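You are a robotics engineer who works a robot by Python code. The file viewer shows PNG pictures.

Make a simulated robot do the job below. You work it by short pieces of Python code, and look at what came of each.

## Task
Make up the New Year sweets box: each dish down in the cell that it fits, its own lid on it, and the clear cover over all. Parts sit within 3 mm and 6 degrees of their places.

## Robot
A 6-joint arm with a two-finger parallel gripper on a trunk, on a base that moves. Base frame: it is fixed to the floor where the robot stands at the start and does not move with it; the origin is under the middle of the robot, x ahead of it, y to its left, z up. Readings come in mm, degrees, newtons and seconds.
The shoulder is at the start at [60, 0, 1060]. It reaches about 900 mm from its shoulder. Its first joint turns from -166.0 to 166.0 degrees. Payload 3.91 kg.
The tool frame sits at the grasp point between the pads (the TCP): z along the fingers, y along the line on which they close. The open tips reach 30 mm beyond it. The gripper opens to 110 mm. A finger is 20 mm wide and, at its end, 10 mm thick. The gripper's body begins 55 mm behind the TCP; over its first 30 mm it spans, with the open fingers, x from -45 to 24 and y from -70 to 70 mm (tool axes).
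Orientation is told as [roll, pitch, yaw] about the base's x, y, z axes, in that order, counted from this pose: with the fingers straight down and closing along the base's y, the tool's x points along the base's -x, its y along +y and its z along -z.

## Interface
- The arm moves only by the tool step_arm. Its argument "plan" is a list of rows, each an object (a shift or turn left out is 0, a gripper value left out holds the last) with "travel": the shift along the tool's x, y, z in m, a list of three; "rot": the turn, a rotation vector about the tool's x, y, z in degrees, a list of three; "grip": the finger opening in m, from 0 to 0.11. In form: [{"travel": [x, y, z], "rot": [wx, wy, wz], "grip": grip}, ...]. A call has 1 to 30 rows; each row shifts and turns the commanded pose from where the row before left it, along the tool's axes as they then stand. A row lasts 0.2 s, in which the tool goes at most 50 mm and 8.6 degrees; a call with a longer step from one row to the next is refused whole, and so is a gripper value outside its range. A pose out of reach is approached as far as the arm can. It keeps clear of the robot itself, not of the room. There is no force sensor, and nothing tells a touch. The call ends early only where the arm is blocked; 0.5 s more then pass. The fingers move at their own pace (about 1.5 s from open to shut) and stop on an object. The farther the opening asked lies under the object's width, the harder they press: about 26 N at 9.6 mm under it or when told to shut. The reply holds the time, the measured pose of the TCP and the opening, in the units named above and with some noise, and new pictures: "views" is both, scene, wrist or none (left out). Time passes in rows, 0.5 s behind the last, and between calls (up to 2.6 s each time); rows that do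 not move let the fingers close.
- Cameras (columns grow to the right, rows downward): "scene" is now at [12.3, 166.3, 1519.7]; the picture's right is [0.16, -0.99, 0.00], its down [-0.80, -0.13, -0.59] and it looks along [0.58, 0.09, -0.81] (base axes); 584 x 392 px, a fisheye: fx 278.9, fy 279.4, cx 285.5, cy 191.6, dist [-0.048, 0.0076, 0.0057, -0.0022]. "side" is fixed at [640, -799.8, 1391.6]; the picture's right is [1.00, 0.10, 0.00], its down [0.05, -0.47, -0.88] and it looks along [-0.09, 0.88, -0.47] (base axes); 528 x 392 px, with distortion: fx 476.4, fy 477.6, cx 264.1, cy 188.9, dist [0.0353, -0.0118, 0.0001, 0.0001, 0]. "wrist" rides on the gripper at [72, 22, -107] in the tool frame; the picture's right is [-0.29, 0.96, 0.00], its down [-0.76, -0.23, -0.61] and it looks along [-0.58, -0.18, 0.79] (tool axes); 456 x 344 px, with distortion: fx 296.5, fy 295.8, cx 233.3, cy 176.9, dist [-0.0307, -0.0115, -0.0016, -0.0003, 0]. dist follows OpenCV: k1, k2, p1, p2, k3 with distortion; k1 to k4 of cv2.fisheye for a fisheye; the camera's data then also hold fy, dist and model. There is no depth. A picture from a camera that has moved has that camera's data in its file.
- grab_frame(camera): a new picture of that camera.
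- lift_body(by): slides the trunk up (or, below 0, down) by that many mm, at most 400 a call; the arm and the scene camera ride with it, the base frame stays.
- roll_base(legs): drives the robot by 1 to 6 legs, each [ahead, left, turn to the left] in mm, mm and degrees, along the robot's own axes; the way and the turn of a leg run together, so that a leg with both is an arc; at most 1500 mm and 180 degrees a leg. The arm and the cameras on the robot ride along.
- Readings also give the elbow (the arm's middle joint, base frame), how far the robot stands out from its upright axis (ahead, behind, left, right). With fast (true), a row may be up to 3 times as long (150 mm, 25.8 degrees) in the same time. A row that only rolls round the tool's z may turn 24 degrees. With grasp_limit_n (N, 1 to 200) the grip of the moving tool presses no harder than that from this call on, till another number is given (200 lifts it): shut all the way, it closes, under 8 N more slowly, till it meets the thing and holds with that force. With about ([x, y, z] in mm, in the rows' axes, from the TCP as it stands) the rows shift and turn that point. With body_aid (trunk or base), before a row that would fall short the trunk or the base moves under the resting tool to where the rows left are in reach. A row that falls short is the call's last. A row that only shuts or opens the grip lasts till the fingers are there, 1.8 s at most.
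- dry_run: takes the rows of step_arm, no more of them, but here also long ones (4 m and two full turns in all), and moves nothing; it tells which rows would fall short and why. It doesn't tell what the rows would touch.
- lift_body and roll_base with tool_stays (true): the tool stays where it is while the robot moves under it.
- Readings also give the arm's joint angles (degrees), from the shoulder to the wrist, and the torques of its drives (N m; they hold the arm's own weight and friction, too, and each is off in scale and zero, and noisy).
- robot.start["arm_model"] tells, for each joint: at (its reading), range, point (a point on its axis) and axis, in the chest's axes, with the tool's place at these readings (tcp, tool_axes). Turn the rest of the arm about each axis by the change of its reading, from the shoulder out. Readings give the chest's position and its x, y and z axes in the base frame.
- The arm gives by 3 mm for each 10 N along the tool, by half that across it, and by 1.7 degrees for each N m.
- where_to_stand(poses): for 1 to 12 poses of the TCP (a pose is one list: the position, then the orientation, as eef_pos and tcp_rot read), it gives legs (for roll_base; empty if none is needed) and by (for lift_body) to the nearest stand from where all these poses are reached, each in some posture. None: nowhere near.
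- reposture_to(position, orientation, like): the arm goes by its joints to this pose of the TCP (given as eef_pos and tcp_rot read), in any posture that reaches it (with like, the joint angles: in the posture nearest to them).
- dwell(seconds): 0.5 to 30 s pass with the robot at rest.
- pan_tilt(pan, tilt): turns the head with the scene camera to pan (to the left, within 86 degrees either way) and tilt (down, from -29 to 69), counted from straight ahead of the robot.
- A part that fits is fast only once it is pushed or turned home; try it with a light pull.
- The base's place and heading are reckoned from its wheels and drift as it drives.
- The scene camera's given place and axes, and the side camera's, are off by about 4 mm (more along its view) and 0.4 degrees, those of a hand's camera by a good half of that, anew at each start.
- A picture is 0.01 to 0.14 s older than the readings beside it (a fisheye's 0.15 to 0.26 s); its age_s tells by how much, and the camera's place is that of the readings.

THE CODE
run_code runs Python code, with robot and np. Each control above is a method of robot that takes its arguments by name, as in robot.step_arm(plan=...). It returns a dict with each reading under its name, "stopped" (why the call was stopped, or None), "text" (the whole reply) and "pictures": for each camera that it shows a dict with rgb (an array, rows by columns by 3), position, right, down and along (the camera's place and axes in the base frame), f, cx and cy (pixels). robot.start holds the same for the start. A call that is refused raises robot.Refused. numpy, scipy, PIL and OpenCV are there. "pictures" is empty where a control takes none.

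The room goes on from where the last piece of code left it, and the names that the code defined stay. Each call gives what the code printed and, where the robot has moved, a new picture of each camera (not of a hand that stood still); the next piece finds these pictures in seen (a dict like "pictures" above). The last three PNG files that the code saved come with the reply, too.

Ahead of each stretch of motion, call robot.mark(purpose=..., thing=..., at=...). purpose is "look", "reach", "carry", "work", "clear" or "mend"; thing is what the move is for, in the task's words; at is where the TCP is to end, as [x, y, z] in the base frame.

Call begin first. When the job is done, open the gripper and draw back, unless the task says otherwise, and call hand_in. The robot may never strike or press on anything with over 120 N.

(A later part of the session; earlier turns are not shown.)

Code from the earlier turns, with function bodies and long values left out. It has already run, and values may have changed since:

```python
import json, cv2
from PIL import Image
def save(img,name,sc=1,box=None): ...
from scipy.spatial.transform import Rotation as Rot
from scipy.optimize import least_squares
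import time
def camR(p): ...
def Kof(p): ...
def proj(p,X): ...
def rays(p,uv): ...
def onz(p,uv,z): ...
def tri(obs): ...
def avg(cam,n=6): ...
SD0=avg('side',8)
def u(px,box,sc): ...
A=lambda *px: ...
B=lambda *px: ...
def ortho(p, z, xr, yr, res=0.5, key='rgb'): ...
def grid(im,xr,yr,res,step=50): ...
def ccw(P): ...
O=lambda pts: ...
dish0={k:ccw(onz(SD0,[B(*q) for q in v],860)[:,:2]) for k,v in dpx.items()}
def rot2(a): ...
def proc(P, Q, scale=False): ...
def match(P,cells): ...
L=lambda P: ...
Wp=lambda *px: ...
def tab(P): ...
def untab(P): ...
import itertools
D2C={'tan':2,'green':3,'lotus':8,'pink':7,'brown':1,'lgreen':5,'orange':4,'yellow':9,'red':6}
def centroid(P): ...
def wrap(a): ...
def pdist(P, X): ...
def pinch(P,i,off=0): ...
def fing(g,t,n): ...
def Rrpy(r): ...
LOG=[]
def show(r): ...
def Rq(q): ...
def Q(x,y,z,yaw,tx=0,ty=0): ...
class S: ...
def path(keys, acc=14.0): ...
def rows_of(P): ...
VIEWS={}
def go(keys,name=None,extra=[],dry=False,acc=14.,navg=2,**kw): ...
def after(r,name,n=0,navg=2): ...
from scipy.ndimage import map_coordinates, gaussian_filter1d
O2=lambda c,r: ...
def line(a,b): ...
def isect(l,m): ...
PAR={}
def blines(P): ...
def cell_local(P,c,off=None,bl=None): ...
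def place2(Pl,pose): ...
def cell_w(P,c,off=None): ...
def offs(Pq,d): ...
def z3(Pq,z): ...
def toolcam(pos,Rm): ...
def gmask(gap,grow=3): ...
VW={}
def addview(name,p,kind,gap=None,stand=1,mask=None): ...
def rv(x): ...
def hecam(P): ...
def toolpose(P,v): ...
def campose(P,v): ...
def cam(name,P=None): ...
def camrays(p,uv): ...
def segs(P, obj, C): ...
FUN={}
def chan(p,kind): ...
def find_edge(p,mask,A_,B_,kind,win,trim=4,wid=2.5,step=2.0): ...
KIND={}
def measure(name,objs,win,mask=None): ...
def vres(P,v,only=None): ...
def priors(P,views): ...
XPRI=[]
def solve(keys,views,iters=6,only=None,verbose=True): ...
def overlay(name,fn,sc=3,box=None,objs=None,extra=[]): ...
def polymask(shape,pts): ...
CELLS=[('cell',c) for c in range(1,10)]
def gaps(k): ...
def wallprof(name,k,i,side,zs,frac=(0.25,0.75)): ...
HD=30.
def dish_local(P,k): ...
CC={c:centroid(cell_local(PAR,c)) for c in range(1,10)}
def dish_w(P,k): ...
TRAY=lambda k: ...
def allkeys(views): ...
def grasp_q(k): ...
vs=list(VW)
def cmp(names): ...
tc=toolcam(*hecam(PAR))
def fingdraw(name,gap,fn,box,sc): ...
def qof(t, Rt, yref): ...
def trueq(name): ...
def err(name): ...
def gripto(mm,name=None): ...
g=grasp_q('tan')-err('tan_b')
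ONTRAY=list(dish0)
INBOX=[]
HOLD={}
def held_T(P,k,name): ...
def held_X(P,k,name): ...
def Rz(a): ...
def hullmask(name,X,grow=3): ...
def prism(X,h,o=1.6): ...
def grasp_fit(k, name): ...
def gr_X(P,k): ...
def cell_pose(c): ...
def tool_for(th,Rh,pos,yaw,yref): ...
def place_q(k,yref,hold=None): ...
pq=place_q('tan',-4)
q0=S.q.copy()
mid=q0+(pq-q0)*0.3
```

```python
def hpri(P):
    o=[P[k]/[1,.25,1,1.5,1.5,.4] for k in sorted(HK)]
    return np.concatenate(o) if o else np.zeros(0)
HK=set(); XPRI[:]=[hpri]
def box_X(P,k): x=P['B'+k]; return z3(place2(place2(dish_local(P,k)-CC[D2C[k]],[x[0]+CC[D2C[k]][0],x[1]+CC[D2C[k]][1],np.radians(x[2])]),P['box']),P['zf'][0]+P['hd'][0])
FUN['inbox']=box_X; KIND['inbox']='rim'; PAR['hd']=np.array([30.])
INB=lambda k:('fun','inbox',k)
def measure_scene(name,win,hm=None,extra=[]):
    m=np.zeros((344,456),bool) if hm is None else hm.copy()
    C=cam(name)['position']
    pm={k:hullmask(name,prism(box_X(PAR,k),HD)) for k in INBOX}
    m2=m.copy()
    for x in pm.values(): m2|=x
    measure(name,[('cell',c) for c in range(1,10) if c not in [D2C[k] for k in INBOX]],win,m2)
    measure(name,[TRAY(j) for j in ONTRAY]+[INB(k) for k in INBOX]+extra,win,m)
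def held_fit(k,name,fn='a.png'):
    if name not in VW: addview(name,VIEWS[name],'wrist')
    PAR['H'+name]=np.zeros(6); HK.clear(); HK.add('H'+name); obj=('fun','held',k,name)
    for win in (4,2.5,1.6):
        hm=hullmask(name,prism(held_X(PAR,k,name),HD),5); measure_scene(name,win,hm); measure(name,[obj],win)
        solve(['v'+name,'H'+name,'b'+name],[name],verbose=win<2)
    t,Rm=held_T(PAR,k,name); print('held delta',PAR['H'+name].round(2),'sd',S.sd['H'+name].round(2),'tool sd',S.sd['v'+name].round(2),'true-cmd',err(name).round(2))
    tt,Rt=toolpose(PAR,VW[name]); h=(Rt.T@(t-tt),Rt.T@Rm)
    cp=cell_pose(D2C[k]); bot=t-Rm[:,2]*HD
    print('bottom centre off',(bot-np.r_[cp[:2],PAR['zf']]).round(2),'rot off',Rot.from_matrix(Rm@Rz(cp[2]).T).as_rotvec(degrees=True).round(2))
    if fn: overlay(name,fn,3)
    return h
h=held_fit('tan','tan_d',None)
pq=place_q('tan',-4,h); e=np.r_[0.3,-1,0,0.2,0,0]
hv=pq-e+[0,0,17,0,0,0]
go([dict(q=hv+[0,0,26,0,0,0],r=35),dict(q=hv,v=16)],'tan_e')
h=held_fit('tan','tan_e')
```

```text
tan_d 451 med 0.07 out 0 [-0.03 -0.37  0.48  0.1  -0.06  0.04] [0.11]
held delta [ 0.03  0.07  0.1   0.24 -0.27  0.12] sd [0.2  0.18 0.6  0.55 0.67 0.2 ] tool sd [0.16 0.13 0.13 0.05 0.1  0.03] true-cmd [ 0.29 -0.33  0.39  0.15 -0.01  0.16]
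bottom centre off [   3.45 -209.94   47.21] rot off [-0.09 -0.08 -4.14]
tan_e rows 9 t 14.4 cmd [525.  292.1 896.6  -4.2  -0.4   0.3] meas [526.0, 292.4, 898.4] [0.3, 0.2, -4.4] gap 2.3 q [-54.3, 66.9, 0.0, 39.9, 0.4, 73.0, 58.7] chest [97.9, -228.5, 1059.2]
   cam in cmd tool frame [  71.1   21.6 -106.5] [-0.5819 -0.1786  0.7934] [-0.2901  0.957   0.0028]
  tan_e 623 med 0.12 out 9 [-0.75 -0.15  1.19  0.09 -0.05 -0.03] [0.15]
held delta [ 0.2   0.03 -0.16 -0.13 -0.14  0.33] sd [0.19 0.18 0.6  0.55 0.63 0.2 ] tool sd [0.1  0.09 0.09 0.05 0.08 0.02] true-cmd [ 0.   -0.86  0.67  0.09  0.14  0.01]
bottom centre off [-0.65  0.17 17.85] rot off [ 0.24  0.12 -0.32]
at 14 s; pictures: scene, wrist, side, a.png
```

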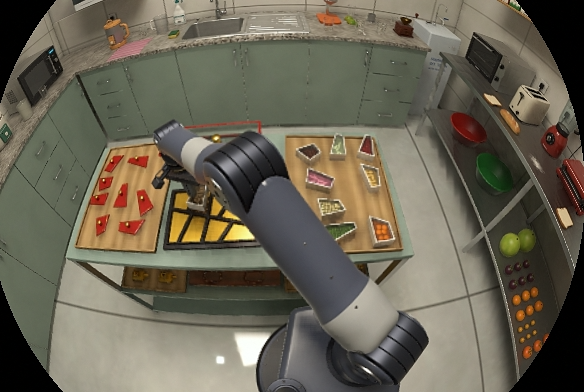

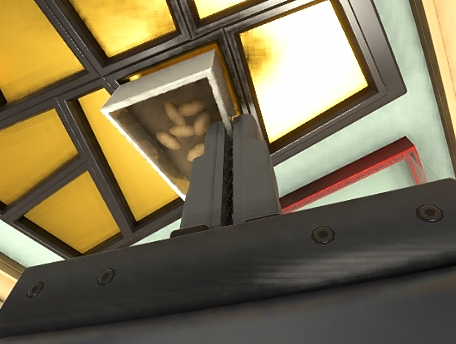

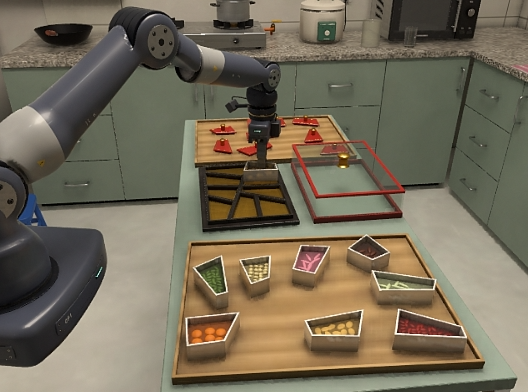

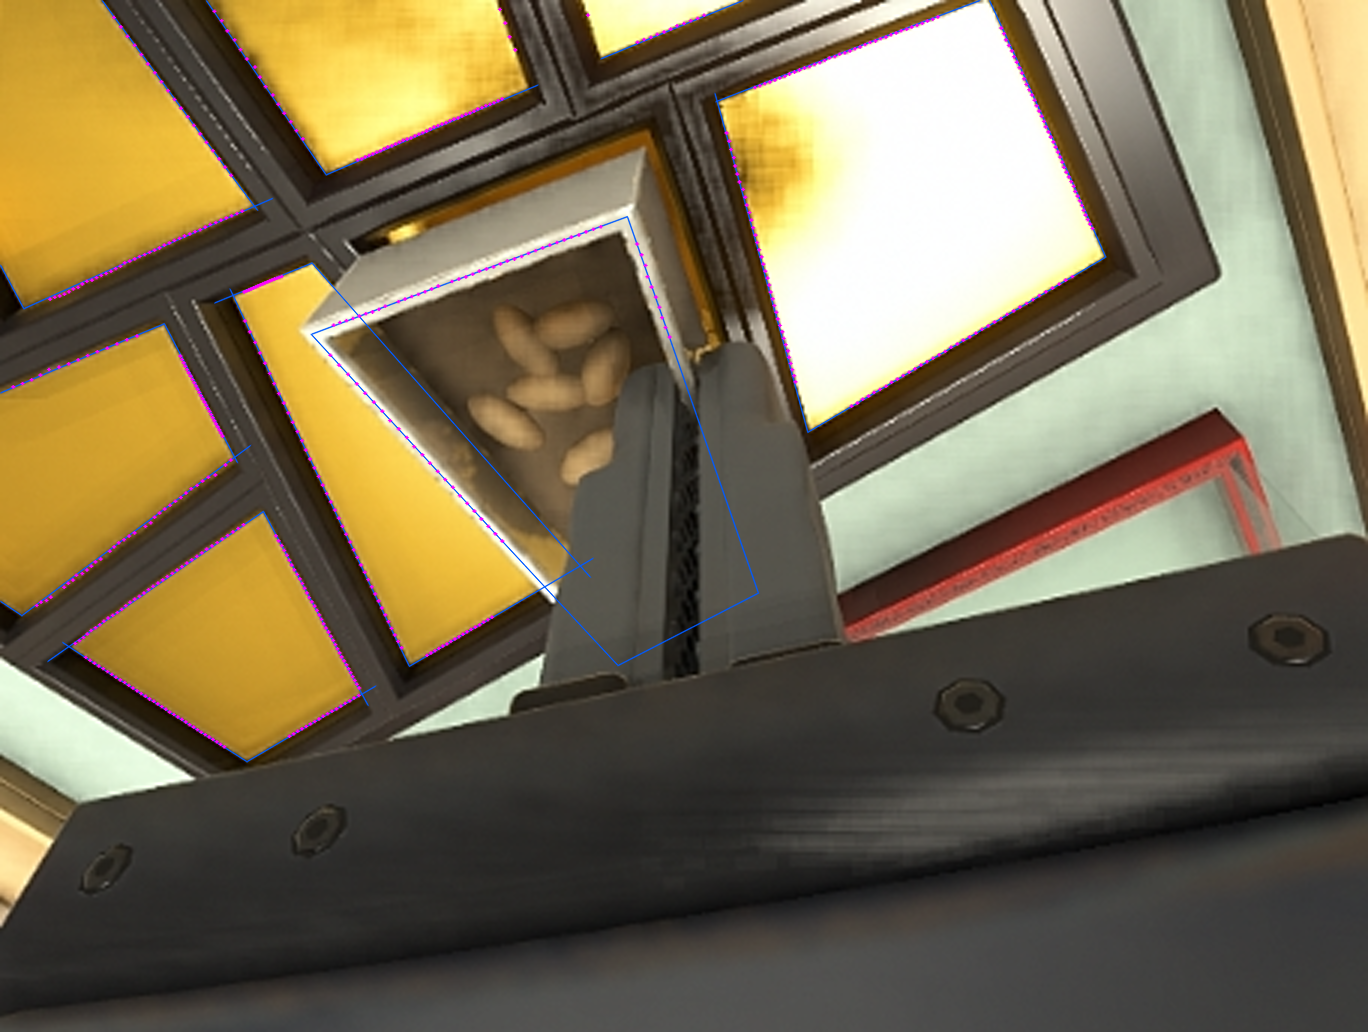

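```python
def bundle(vs=None,iters=3,verbose=False):
    vs=vs or list(VW); used={o for n in vs for o in VW[n]['meas']}
    ex=['H'+o[3] for o in used if o[0]=='fun' and o[1]=='held']; HK.clear(); HK.update(ex)
    ex+=['G'+o[2] for o in used if o[0]=='fun' and o[1]=='gr']+['B'+o[2] for o in used if o[0]=='fun' and o[1]=='inbox']
    if any(x[0]=='B' for x in ex): ex.append('hd')
    solve(allkeys(vs)+ex,vs,iters=iters,verbose=verbose); HK.clear()
    print({k:PAR[k].round(2) for k in ['box','half','zf','hf','w','zr','he','gapd','hd']})
t0=time.time(); bundle(verbose=True); print(time.time()-t0)
cmp(['box1','tan_a','tan_b','tan_c','tan_d','tan_e'])
def rehold(k,name):
    x=PAR['G'+k]; t,Rt=toolpose(PAR,VW[name]); HOLD[k]=(Rt.T@(np.r_[x[:2],PAR['zr']]-t),Rt.T@Rz(x[2]))
rehold('tan','tan_c'); h=held_fit('tan','tan_e',None)
pq=place_q('tan',-4,h)-err('tan_e'); print(pq-S.q)
go([dict(q=pq+[0,0,12,0,0,0],v=8,r=3),dict(q=pq+[0,0,-0.3,0,0,0],v=5)],'tan_f')
h=held_fit('tan','tan_f')
```

```text
  box1 980 med 0.07 out 0 [ 0.06  0.48 -1.59  0.03  0.09  0.02] [-0.08]
  tan_a 535 med 0.06 out 0 [-0.41 -0.1   0.82  0.07  0.04 -0.05] [-0.12]
  side0 869 med 0.08 out 6 [ 2.37 -3.08 -0.87 -0.03 -0.12  0.21] [-0.04]
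  sc1 547 med 0.12 out 2 [ 5.31 -2.41  1.77  0.08 -0.03  0.21] [-0.11]
  sc0 522 med 0.13 out 0 [ 6.2   1.33  0.93 -0.09 -0.07  0.21] [-0.13]
  tan_b 318 med 0.08 out 0 [ 0.68  0.32  0.65 -0.14 -0.02 -0.06] [-0.02]
  tan_c 195 med 0.07 out 0 [-0.26 -0.52 -1.41 -0.01 -0.01  0.01] [0.01]
  tan_d 451 med 0.06 out 0 [ 0.19 -0.11  0.45  0.05 -0.04  0.03] [-0.06]
  tan_e 623 med 0.08 out 3 [-0.45 -0.01  1.04  0.05 -0.04 -0.05] [-0.08]
{'box': array([489.42, 218.39,   0.25]), 'half': array([ 94.85, 139.89]), 'zf': array([828.25]), 'hf': array([7.34]), 'w': array([6.11]), 'zr': array([857.86]), 'he': array([-0.24, -1.12,  4.61, -0.07,  0.03, -0.02]), 'gapd': array([2.34]), 'hd': array([30.])}
5.549945831298828
box1 true-cmd [ 0.4 -2.  -0.2] [-0.22 -0.18  0.01] true-meas [-0.9 -0.8 -1. ] [-0.09  0.16  0.11] true-cam [ 0.06  0.48 -1.59  0.03  0.09  0.02]
tan_a true-cmd [0.7 0.6 1.3] [-0.07  0.34  0.33] true-meas [-1.2  0.  -1. ] [0.03 0.04 0.13] true-cam [-0.41 -0.1   0.82  0.07  0.04 -0.05]
tan_b true-cmd [ 0.4 -0.8 -0.4] [-0.38  0.01  0.27] true-meas [-1.3 -0.2 -0.3] [-0.19 -0.03  0.25] true-cam [ 0.68  0.32  0.65 -0.14 -0.02 -0.06]
tan_c true-cmd [ 0.5 -0.7  0.7] [-0.22  0.02  0.3 ] true-meas [-0.8 -0.4 -1.9] [-0.04  0.07  0.18] true-cam [-0.26 -0.52 -1.41 -0.01 -0.01  0.01]
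tan_d true-cmd [ 0.5 -0.1  0.4] [-0.02  0.17  0.13] true-meas [-2.8 -0.7 -1.6] [-0.03  0.05  0.21] true-cam [ 0.19 -0.11  0.45  0.05 -0.04  0.03]
tan_e true-cmd [ 0.3 -0.7  0.5] [-0.18  0.03  0.07] true-meas [-0.7 -1.1 -1.3] [-0.08  0.15  0.24] true-cam [-0.45 -0.01  1.04  0.05 -0.04 -0.05]
  tan_e 614 med 0.08 out 3 [-0.45 -0.01  1.04  0.05 -0.04 -0.05] [-0.07]
held delta [ 0.17  0.02 -0.17 -0.17 -0.26  0.31] sd [0.19 0.18 0.61 0.55 0.62 0.2 ] tool sd [0.1  0.09 0.09 0.05 0.08 0.02] true-cmd [ 0.3  -0.73  0.53  0.08  0.18  0.02]
bottom centre off [-0.51  0.11 17.77] rot off [ 0.23 -0.01 -0.23]
[  0.43074299   0.10937729 -17.85815599   0.22844695   0.23377813  -0.00796284]
tan_f rows 4 t 15.3 cmd [525.4 292.2 878.4  -4.   -0.2   0.3] meas [526.9, 291.0, 883.3] [0.1, 0.1, -3.9] gap 2.3 q [-54.3, 68.2, 0.0, 40.0, 0.2, 71.7, 58.3] chest [97.4, -228.9, 1059.4]
   cam in cmd tool frame [  71.6   21.1 -111.4] [-0.5853 -0.1751  0.7917] [-0.2866  0.958   0.    ]
  tan_f 578 med 0.09 out 3 [-0.82 -0.35 -0.19  0.06  0.01  0.04] [-0.04]
held delta [ 0.16  0.04 -0.21  0.19 -0.3   0.31] sd [0.19 0.18 0.61 0.55 0.63 0.2 ] tool sd [0.08 0.07 0.08 0.05 0.07 0.02] true-cmd [-0.03 -1.11  4.46  0.37  0.07 -0.13]
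bottom centre off [-0.06 -0.45  3.77] rot off [-0.26 -0.16  0.29]
at 15 s; pictures: scene, wrist, side, a.png
```

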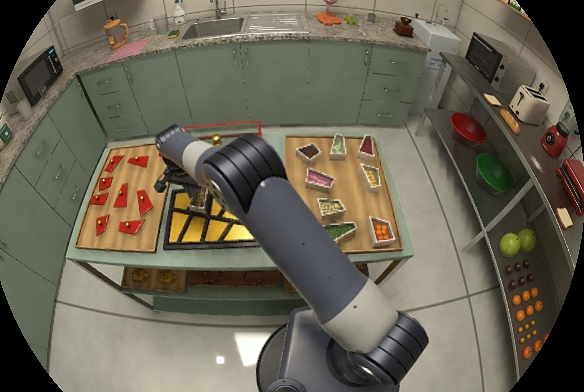

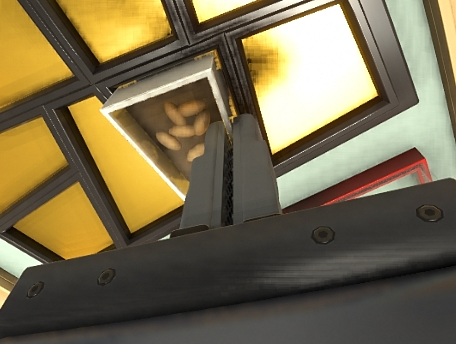

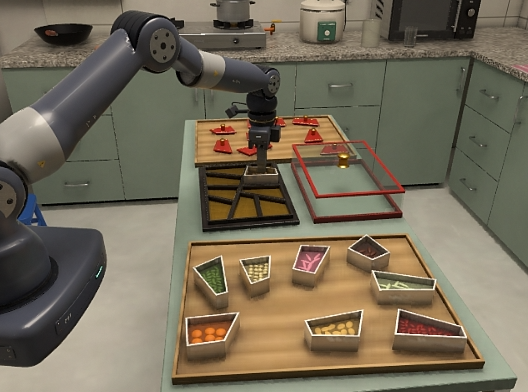

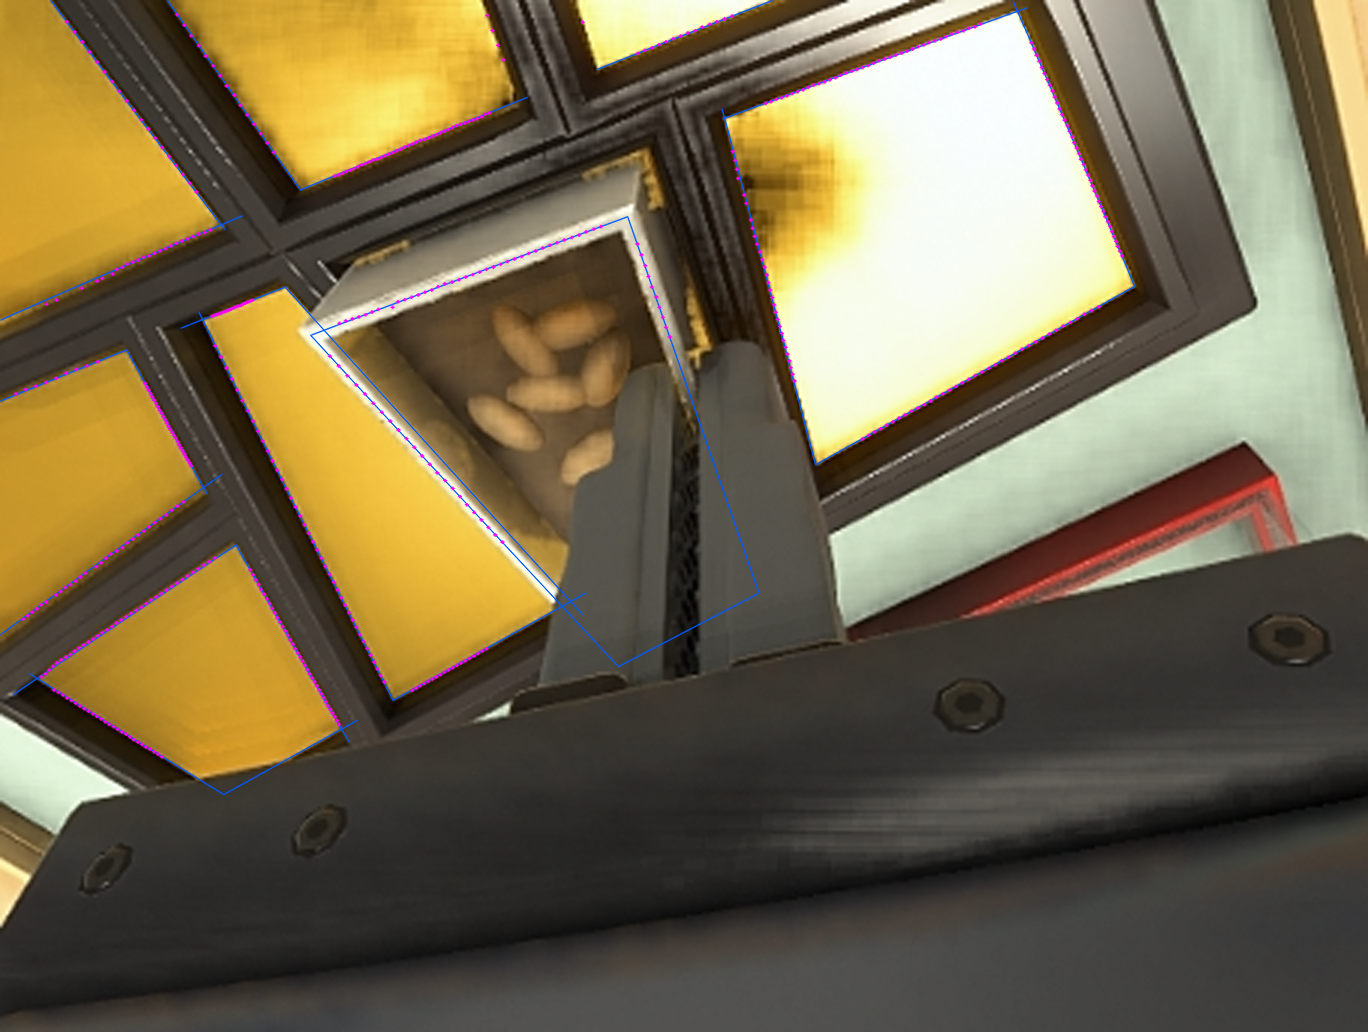

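```python
def botdraw(name,fn,hs,box=(90,35,260,150),sc=8):
    HK.clear(); t,Rm=held_T(PAR,'tan',name); Pl=offs(dish_local(PAR,'tan')-CC[2],1.5)
    ex=[(z3(Pl,-h_)@Rm.T+t,col) for h_,col in hs]
    overlay(name,fn,sc,box,objs=[],extra=ex)
botdraw('tan_d','a.png',[(0,(0,255,0)),(30,(255,0,0)),(34,(0,90,255))]); botdraw('tan_e','b.png',[(0,(0,255,0)),(30,(255,0,0)),(34,(0,90,255))])
save(VIEWS['tan_f']['rgb'],'c.png',8,(90,25,260,150))
print([ (r['t'],r['joint torques']) for r in LOG[-3:]])
```

```text
[(12.1, [-0.28, -16.58, -1.28, -4.62, 0.15, -0.02, 0.14]), (14.4, [0.06, -22.34, -1.25, -5.62, 0.06, -0.02, 0.11]), (15.3, [0.95, -17.46, -1.27, -3.89, -0.13, -0.47, 0.1])]
at 15 s; pictures: a.png, b.png, c.png
```

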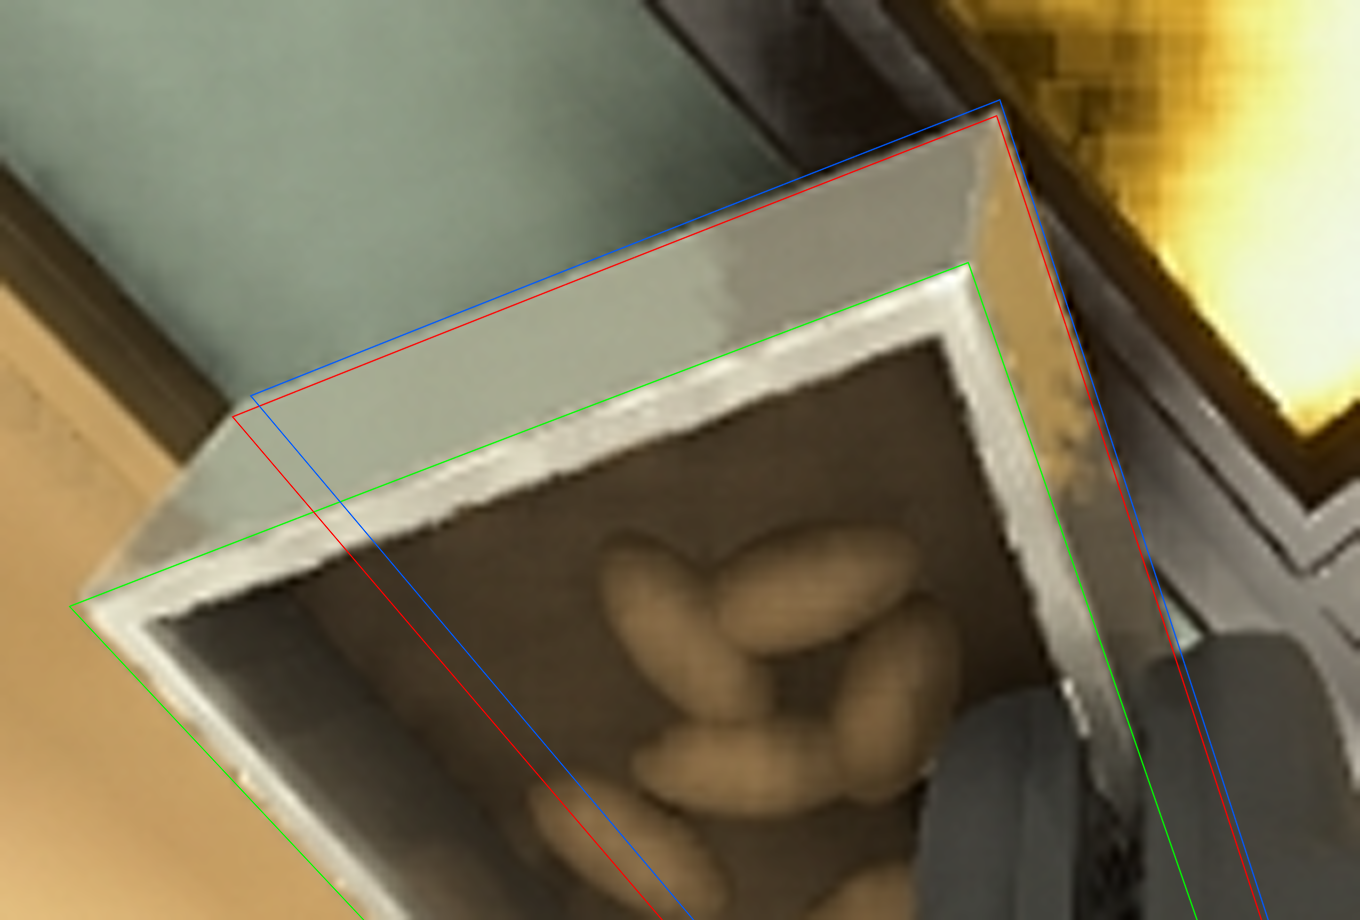

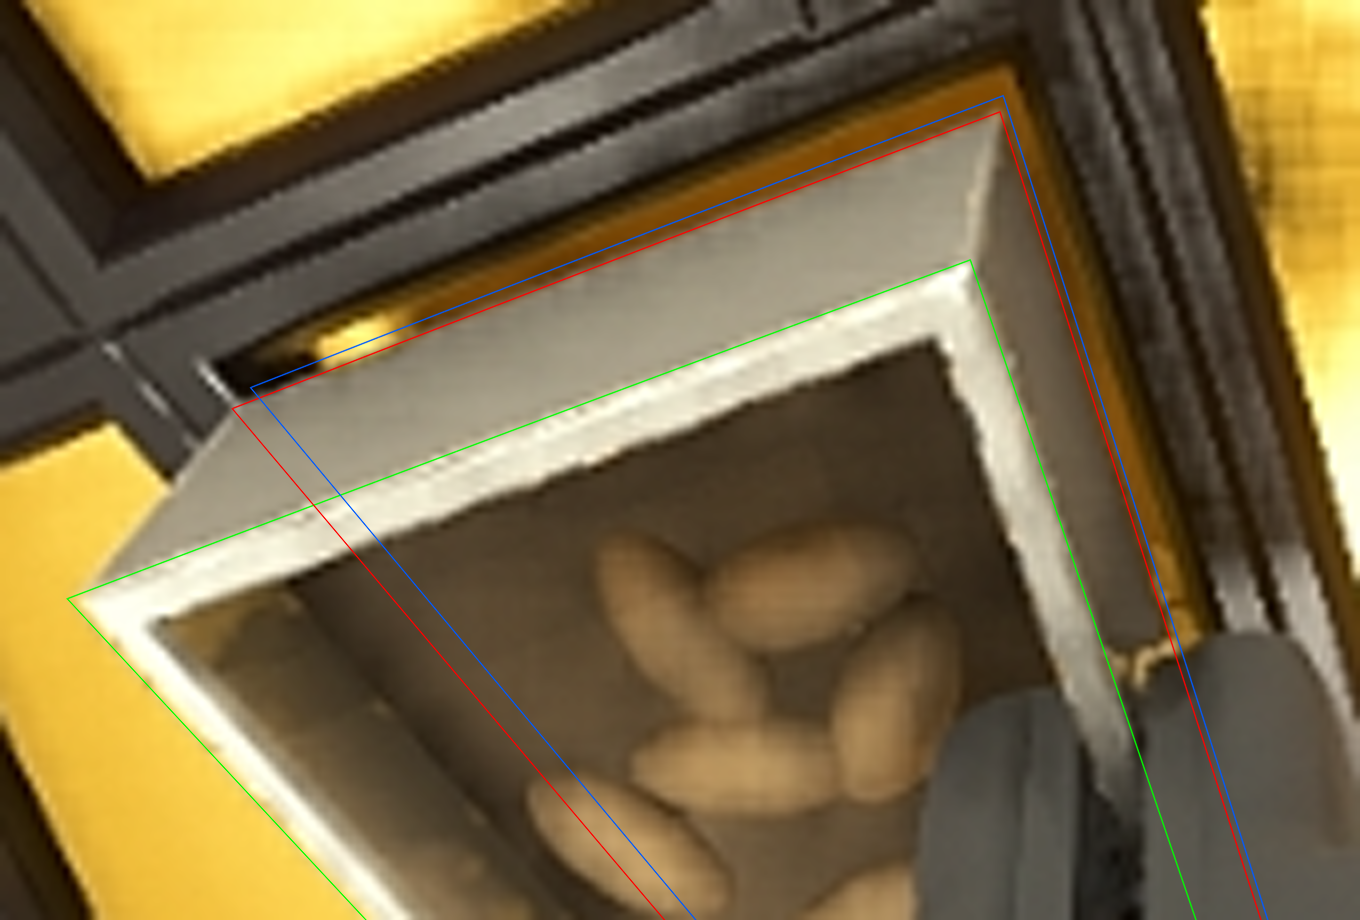

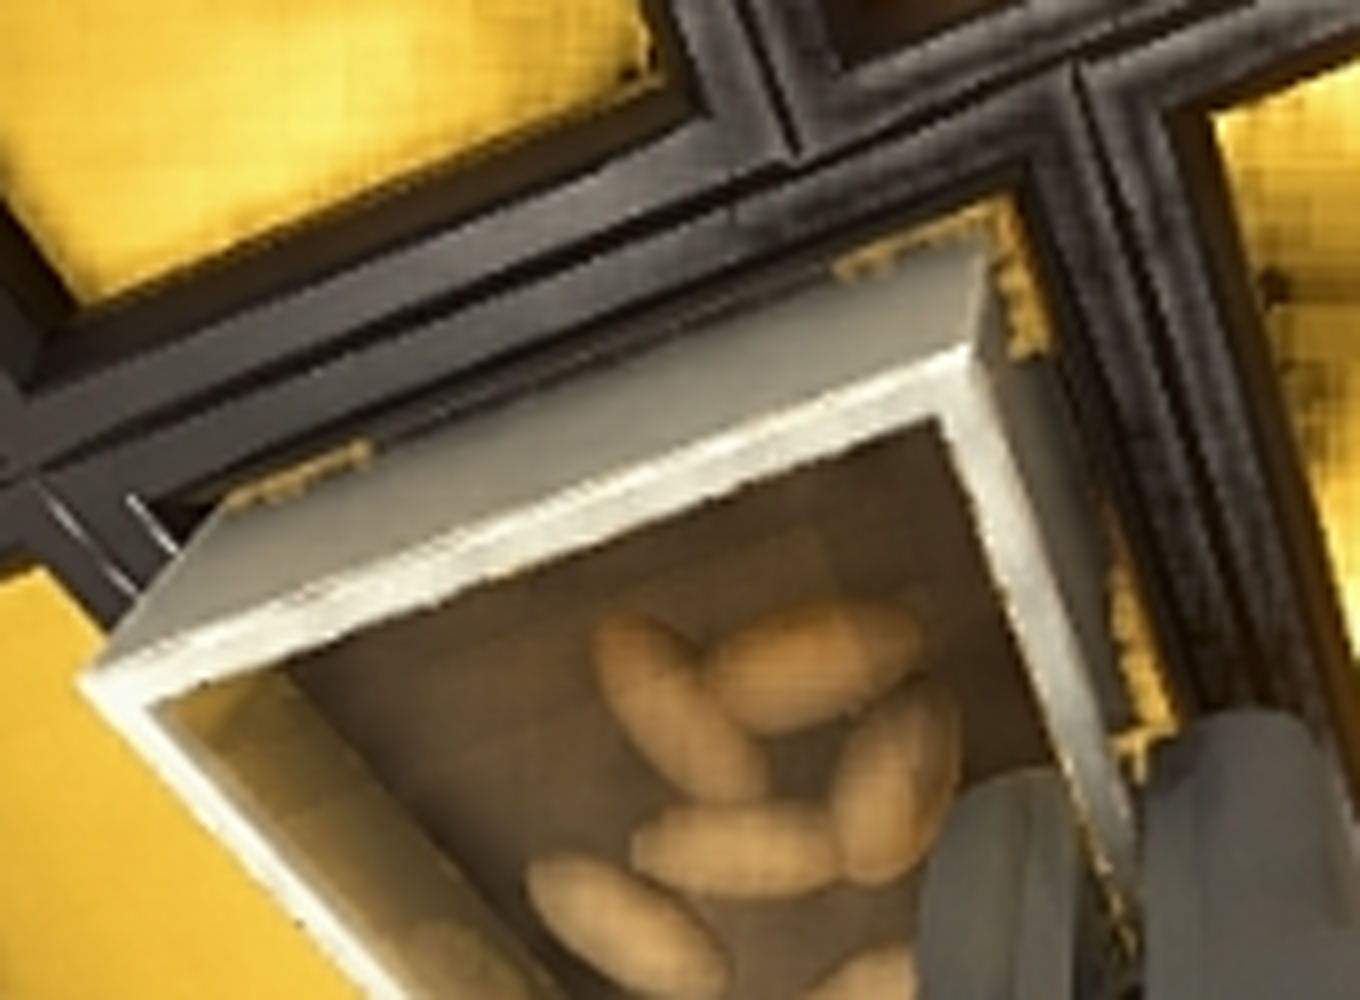

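```python
ex=[]
for k in ['orange','yellow','green','lotus','pink','red']:
    Pq=offs(dish_w(PAR,k),1.3)
    for h_,col in [(30,(255,0,0)),(34,(0,90,255))]: ex.append((z3(Pq,PAR['zr'][0]-h_),col))
overlay('side0','a.png',8,(180,245,375,365),objs=[],extra=ex)
overlay('tan_d','b.png',8,(0,150,130,270),objs=[],extra=ex)
overlay('tan_b','c.png',8,(0,50,200,250),objs=[],extra=ex)
```

```text
at 15 s; pictures: a.png, b.png, c.png
```

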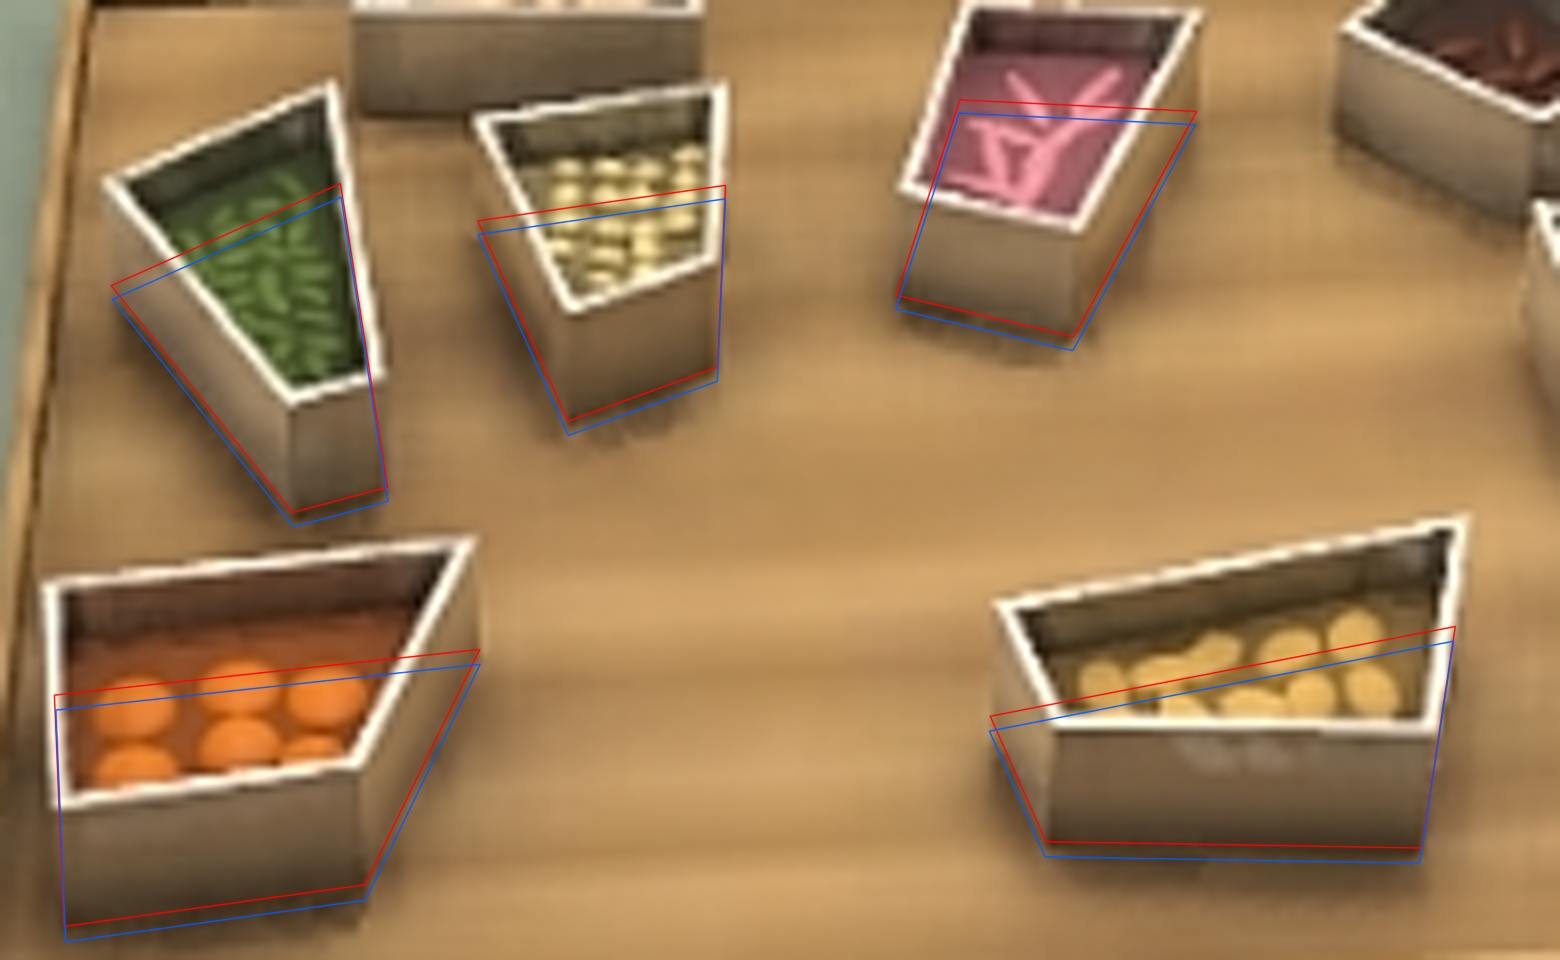

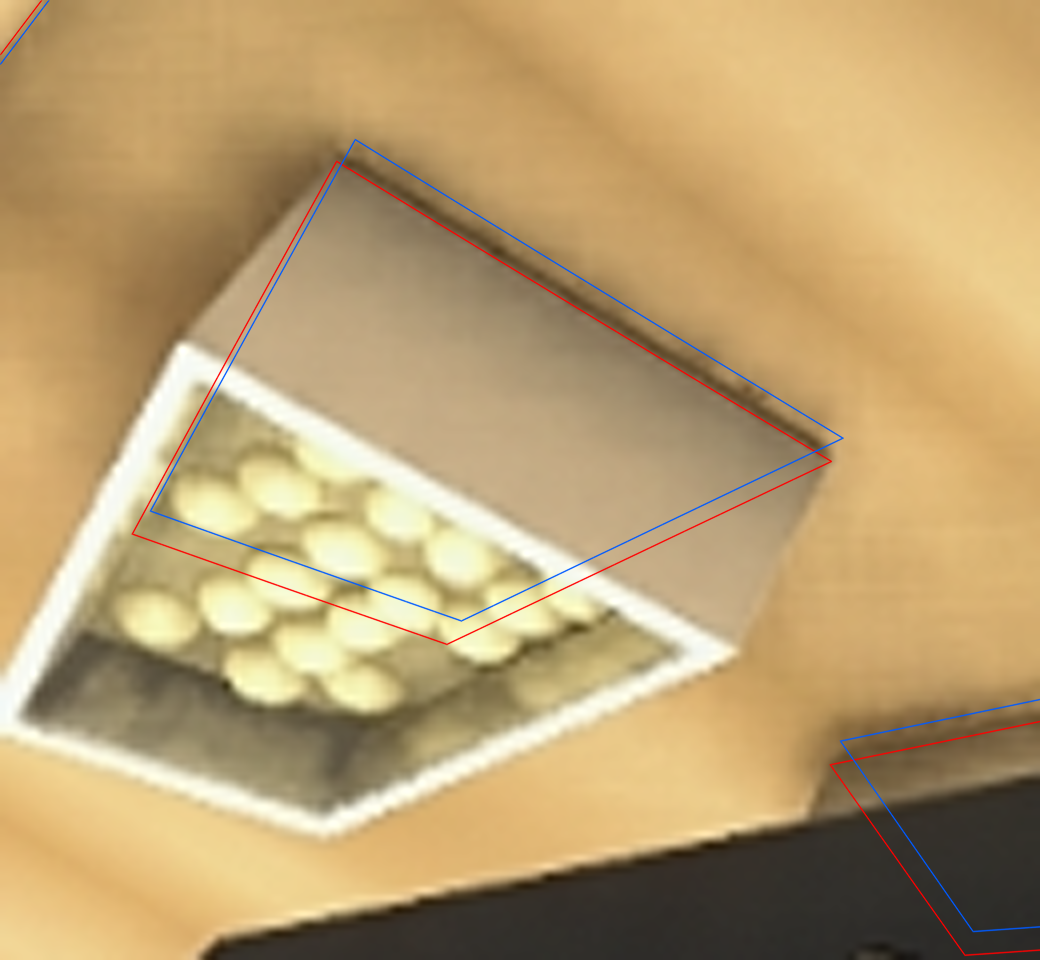

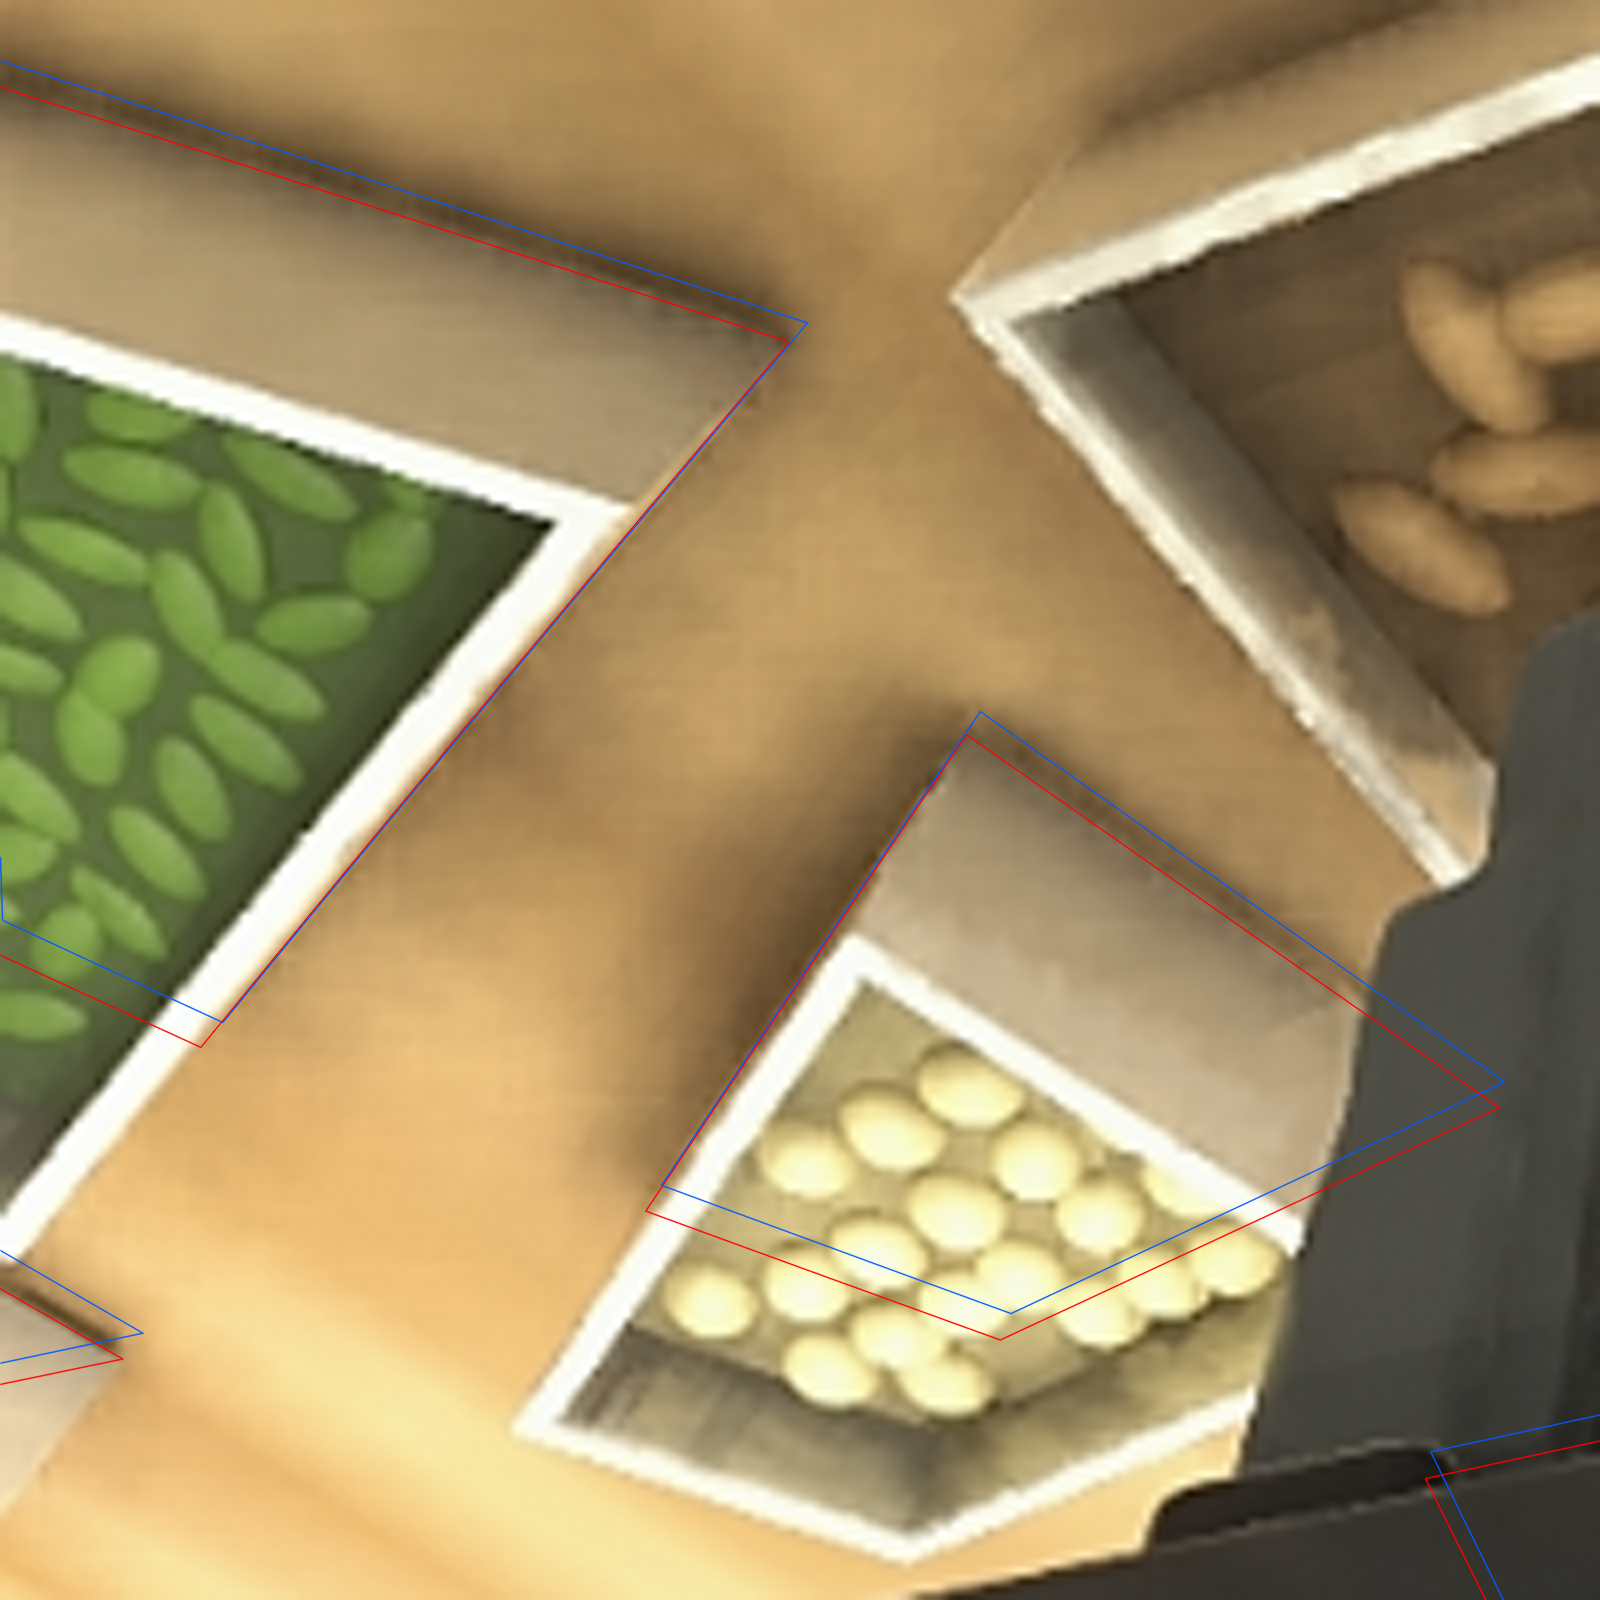

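```python
print('far-right plate corner',tri([(cam('tan_d'),Wp(903,543)),(cam('box1'),Wp(557,663)),(cam('tan_b'),Wp(1290,457)),(cam('tan_c'),Wp(1340,516)),(cam('tan_a'),Wp(1070,483))]))
print('seam crossing',tri([(cam('box1'),u((727,835),(190,20),8)),(cam('tan_f'),u((30,478),(90,25),8)),(cam('tan_e'),u((90,338),(90,35),8))]))
# rectified brightness across the plate's edge and a divider, at trial heights
def boxortho(name,z,xr,yr,res=0.1):
    p=cam(name); xs=np.arange(xr[1],xr[0],-res); ys=np.arange(yr[1],yr[0],-res); Yg,Xg=np.meshgrid(ys,xs)
    X=z3(place2(np.c_[Xg.ravel(),Yg.ravel()],PAR['box']),z); uv=proj(p,X).astype(np.float32).reshape(Xg.shape+(2,))
    im=cv2.remap(p['rgb'],uv[...,0],uv[...,1],cv2.INTER_CUBIC); im=(255*(im/255.)**0.6).astype(np.uint8)
    for x in range(int(xr[0]//10*10),int(xr[1]),10): r=int((xr[1]-x)/res); cv2.line(im,(0,r),(10,r),(0,255,255),1); cv2.putText(im,str(x),(12,r+4),0,0.4,(0,255,255),1)
    for y in range(int(yr[0]//10*10),int(yr[1]),10): c=int((yr[1]-y)/res); cv2.line(im,(c,0),(c,10),(0,255,255),1); cv2.putText(im,str(y),(c-12,22),0,0.4,(0,255,255),1)
    return im
Image.fromarray(np.hstack([boxortho(n,832,(60,115),(-160,-110)) for n in('tan_d','box1','tan_b')])).save('a.png')
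Image.fromarray(np.hstack([boxortho(n,832,(50,115),(100,160)) for n in('tan_e','tan_f')])).save('b.png')
save(SD0['rgb'],'c.png',12,(195,195,305,240))
```

```text
far-right plate corner (array([629.73240494,  98.08833934, 828.07005812]), [array([-0.7 ,  0.03]), array([0.27, 0.5 ]), array([-0.35, -0.58]), array([-0.03, -0.58]), array([0.2 , 0.21])])
seam crossing (array([479.62924953, 231.25829532, 838.22309051]), [array([-0.08,  0.15]), array([-0.99, -0.27]), array([ 0.93, -0.07])])
at 15 s; pictures: a.png, b.png, c.png
```

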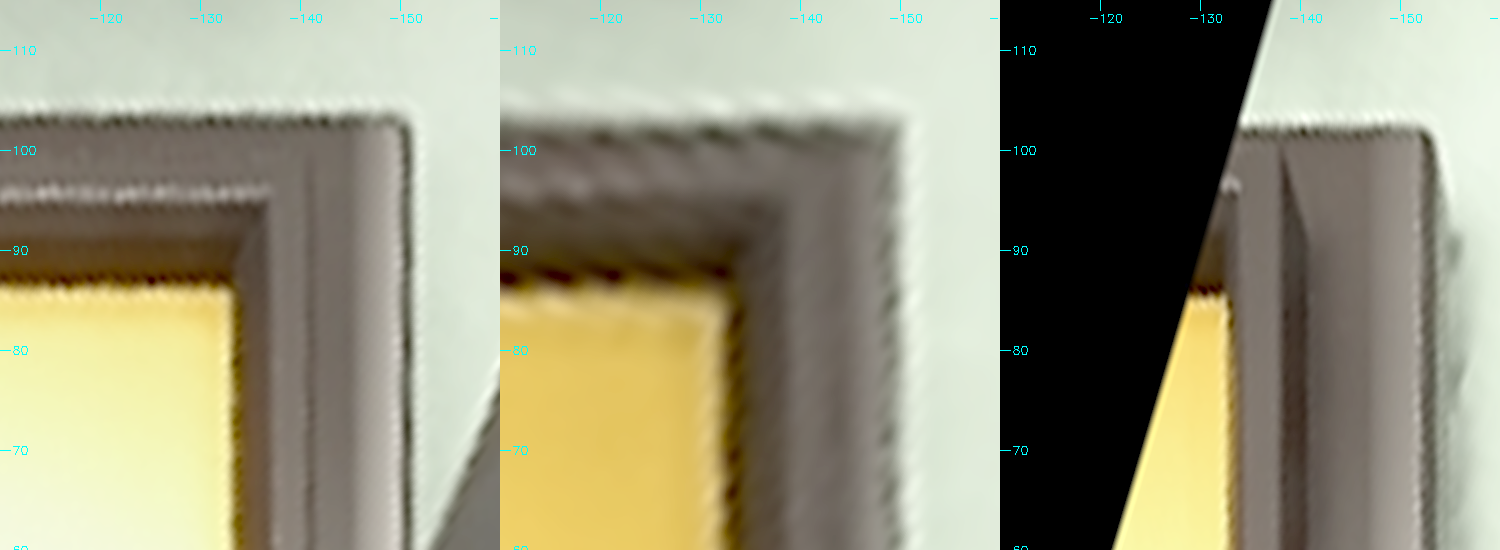

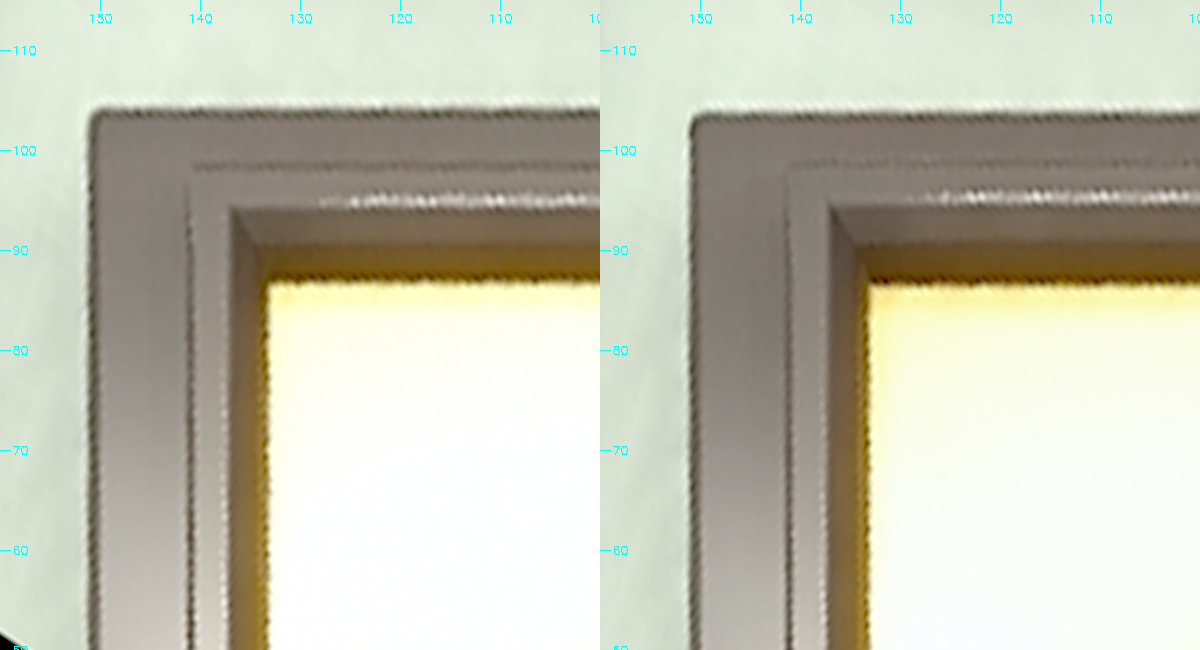

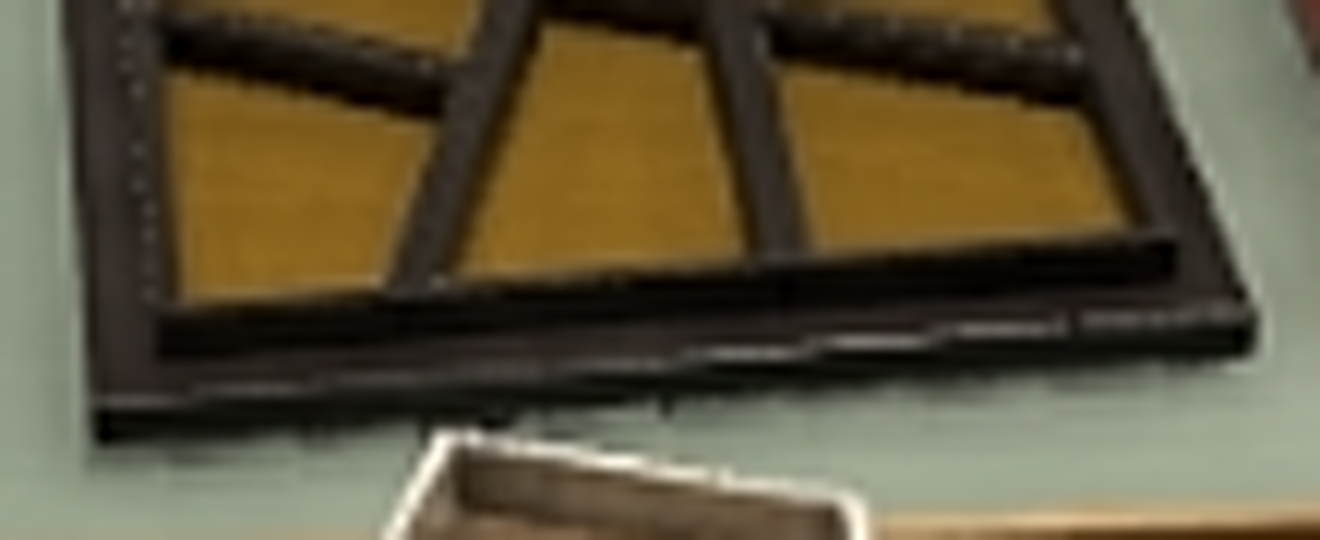

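```python
def tabprof(name,z,d,ls):
    p=cam(name); out=[]
    for l in ls:
        X=z3(untab(np.c_[np.linspace(*d,30),np.full(30,l)]),z); uv=proj(p,X); out.append(map_coordinates(p['rgbf'].mean(2),uv[:,::-1].T,order=1).mean())
    return np.array(out)
print('tray corner outer top',tri([(cam('box1'),Wp(134,216)),(cam('side0'),B(114,567))]), 'inner top',tri([(cam('box1'),Wp(117,228)),(cam('side0'),B(125,571))]))
# plane sweep on the wood grain
def sweep(n1,n2,xr,yr):
    out=[]
    for z in np.arange(816,836,2.):
        a=ortho(cam(n1),z,xr,yr,1,'rgbf').mean(2); b=ortho(cam(n2),z,xr,yr,1,'rgbf').mean(2)
        f=lambda m:(cv2.GaussianBlur(np.log(m+1),(0,0),1.5)-cv2.GaussianBlur(np.log(m+1),(0,0),8))[8:-8,8:-8].ravel()
        out.append((z,round(np.corrcoef(f(a),f(b))[0,1],3)))
    print(n1,n2,[(int(a),float(b)) for a,b in out])
sweep('tan_a','box1',(430,480),(-85,-15)); sweep('tan_a','tan_b',(470,540),(-115,-65)); sweep('tan_d','tan_a',(475,540),(-115,-65))
save(SD0['rgb'],'a.png',14,(180,228,270,275))
Image.fromarray(np.hstack([grid(ortho(cam(n),826,(400,620),(-130,50),0.3),(400,620),(-130,50),0.3) for n in ('tan_a','tan_d')])).save('b.png')
save(seen['side']['rgb'],'c.png',14,(225,150,305,200))
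```

```text
tray corner outer top (array([404.83323328,  -6.12811346, 827.45916858]), [array([0.25, 0.33]), array([-0.18,  0.03])]) inner top (array([409.88796175, -12.23618473, 829.09656888]), [array([1.78, 2.35]), array([-1.29,  0.2 ])])
code25:13: RuntimeWarning: invalid value encountered in log
  f=lambda m:(cv2.GaussianBlur(np.log(m+1),(0,0),1.5)-cv2.GaussianBlur(np.log(m+1),(0,0),8))[8:-8,8:-8].ravel()
tan_a box1 [(816, nan), (818, nan), (820, nan), (822, nan), (824, nan), (826, nan), (828, nan), (830, nan), (832, nan), (834, nan)]
tan_a tan_b [(816, 0.448), (818, 0.543), (820, 0.652), (822, 0.744), (824, 0.77), (826, 0.75), (828, 0.724), (830, 0.701), (832, 0.659), (834, 0.584)]
tan_d tan_a [(816, nan), (818, nan), (820, nan), (822, nan), (824, nan), (826, nan), (828, nan), (830, nan), (832, nan), (834, nan)]
at 15 s; pictures: a.png, b.png, c.png
```

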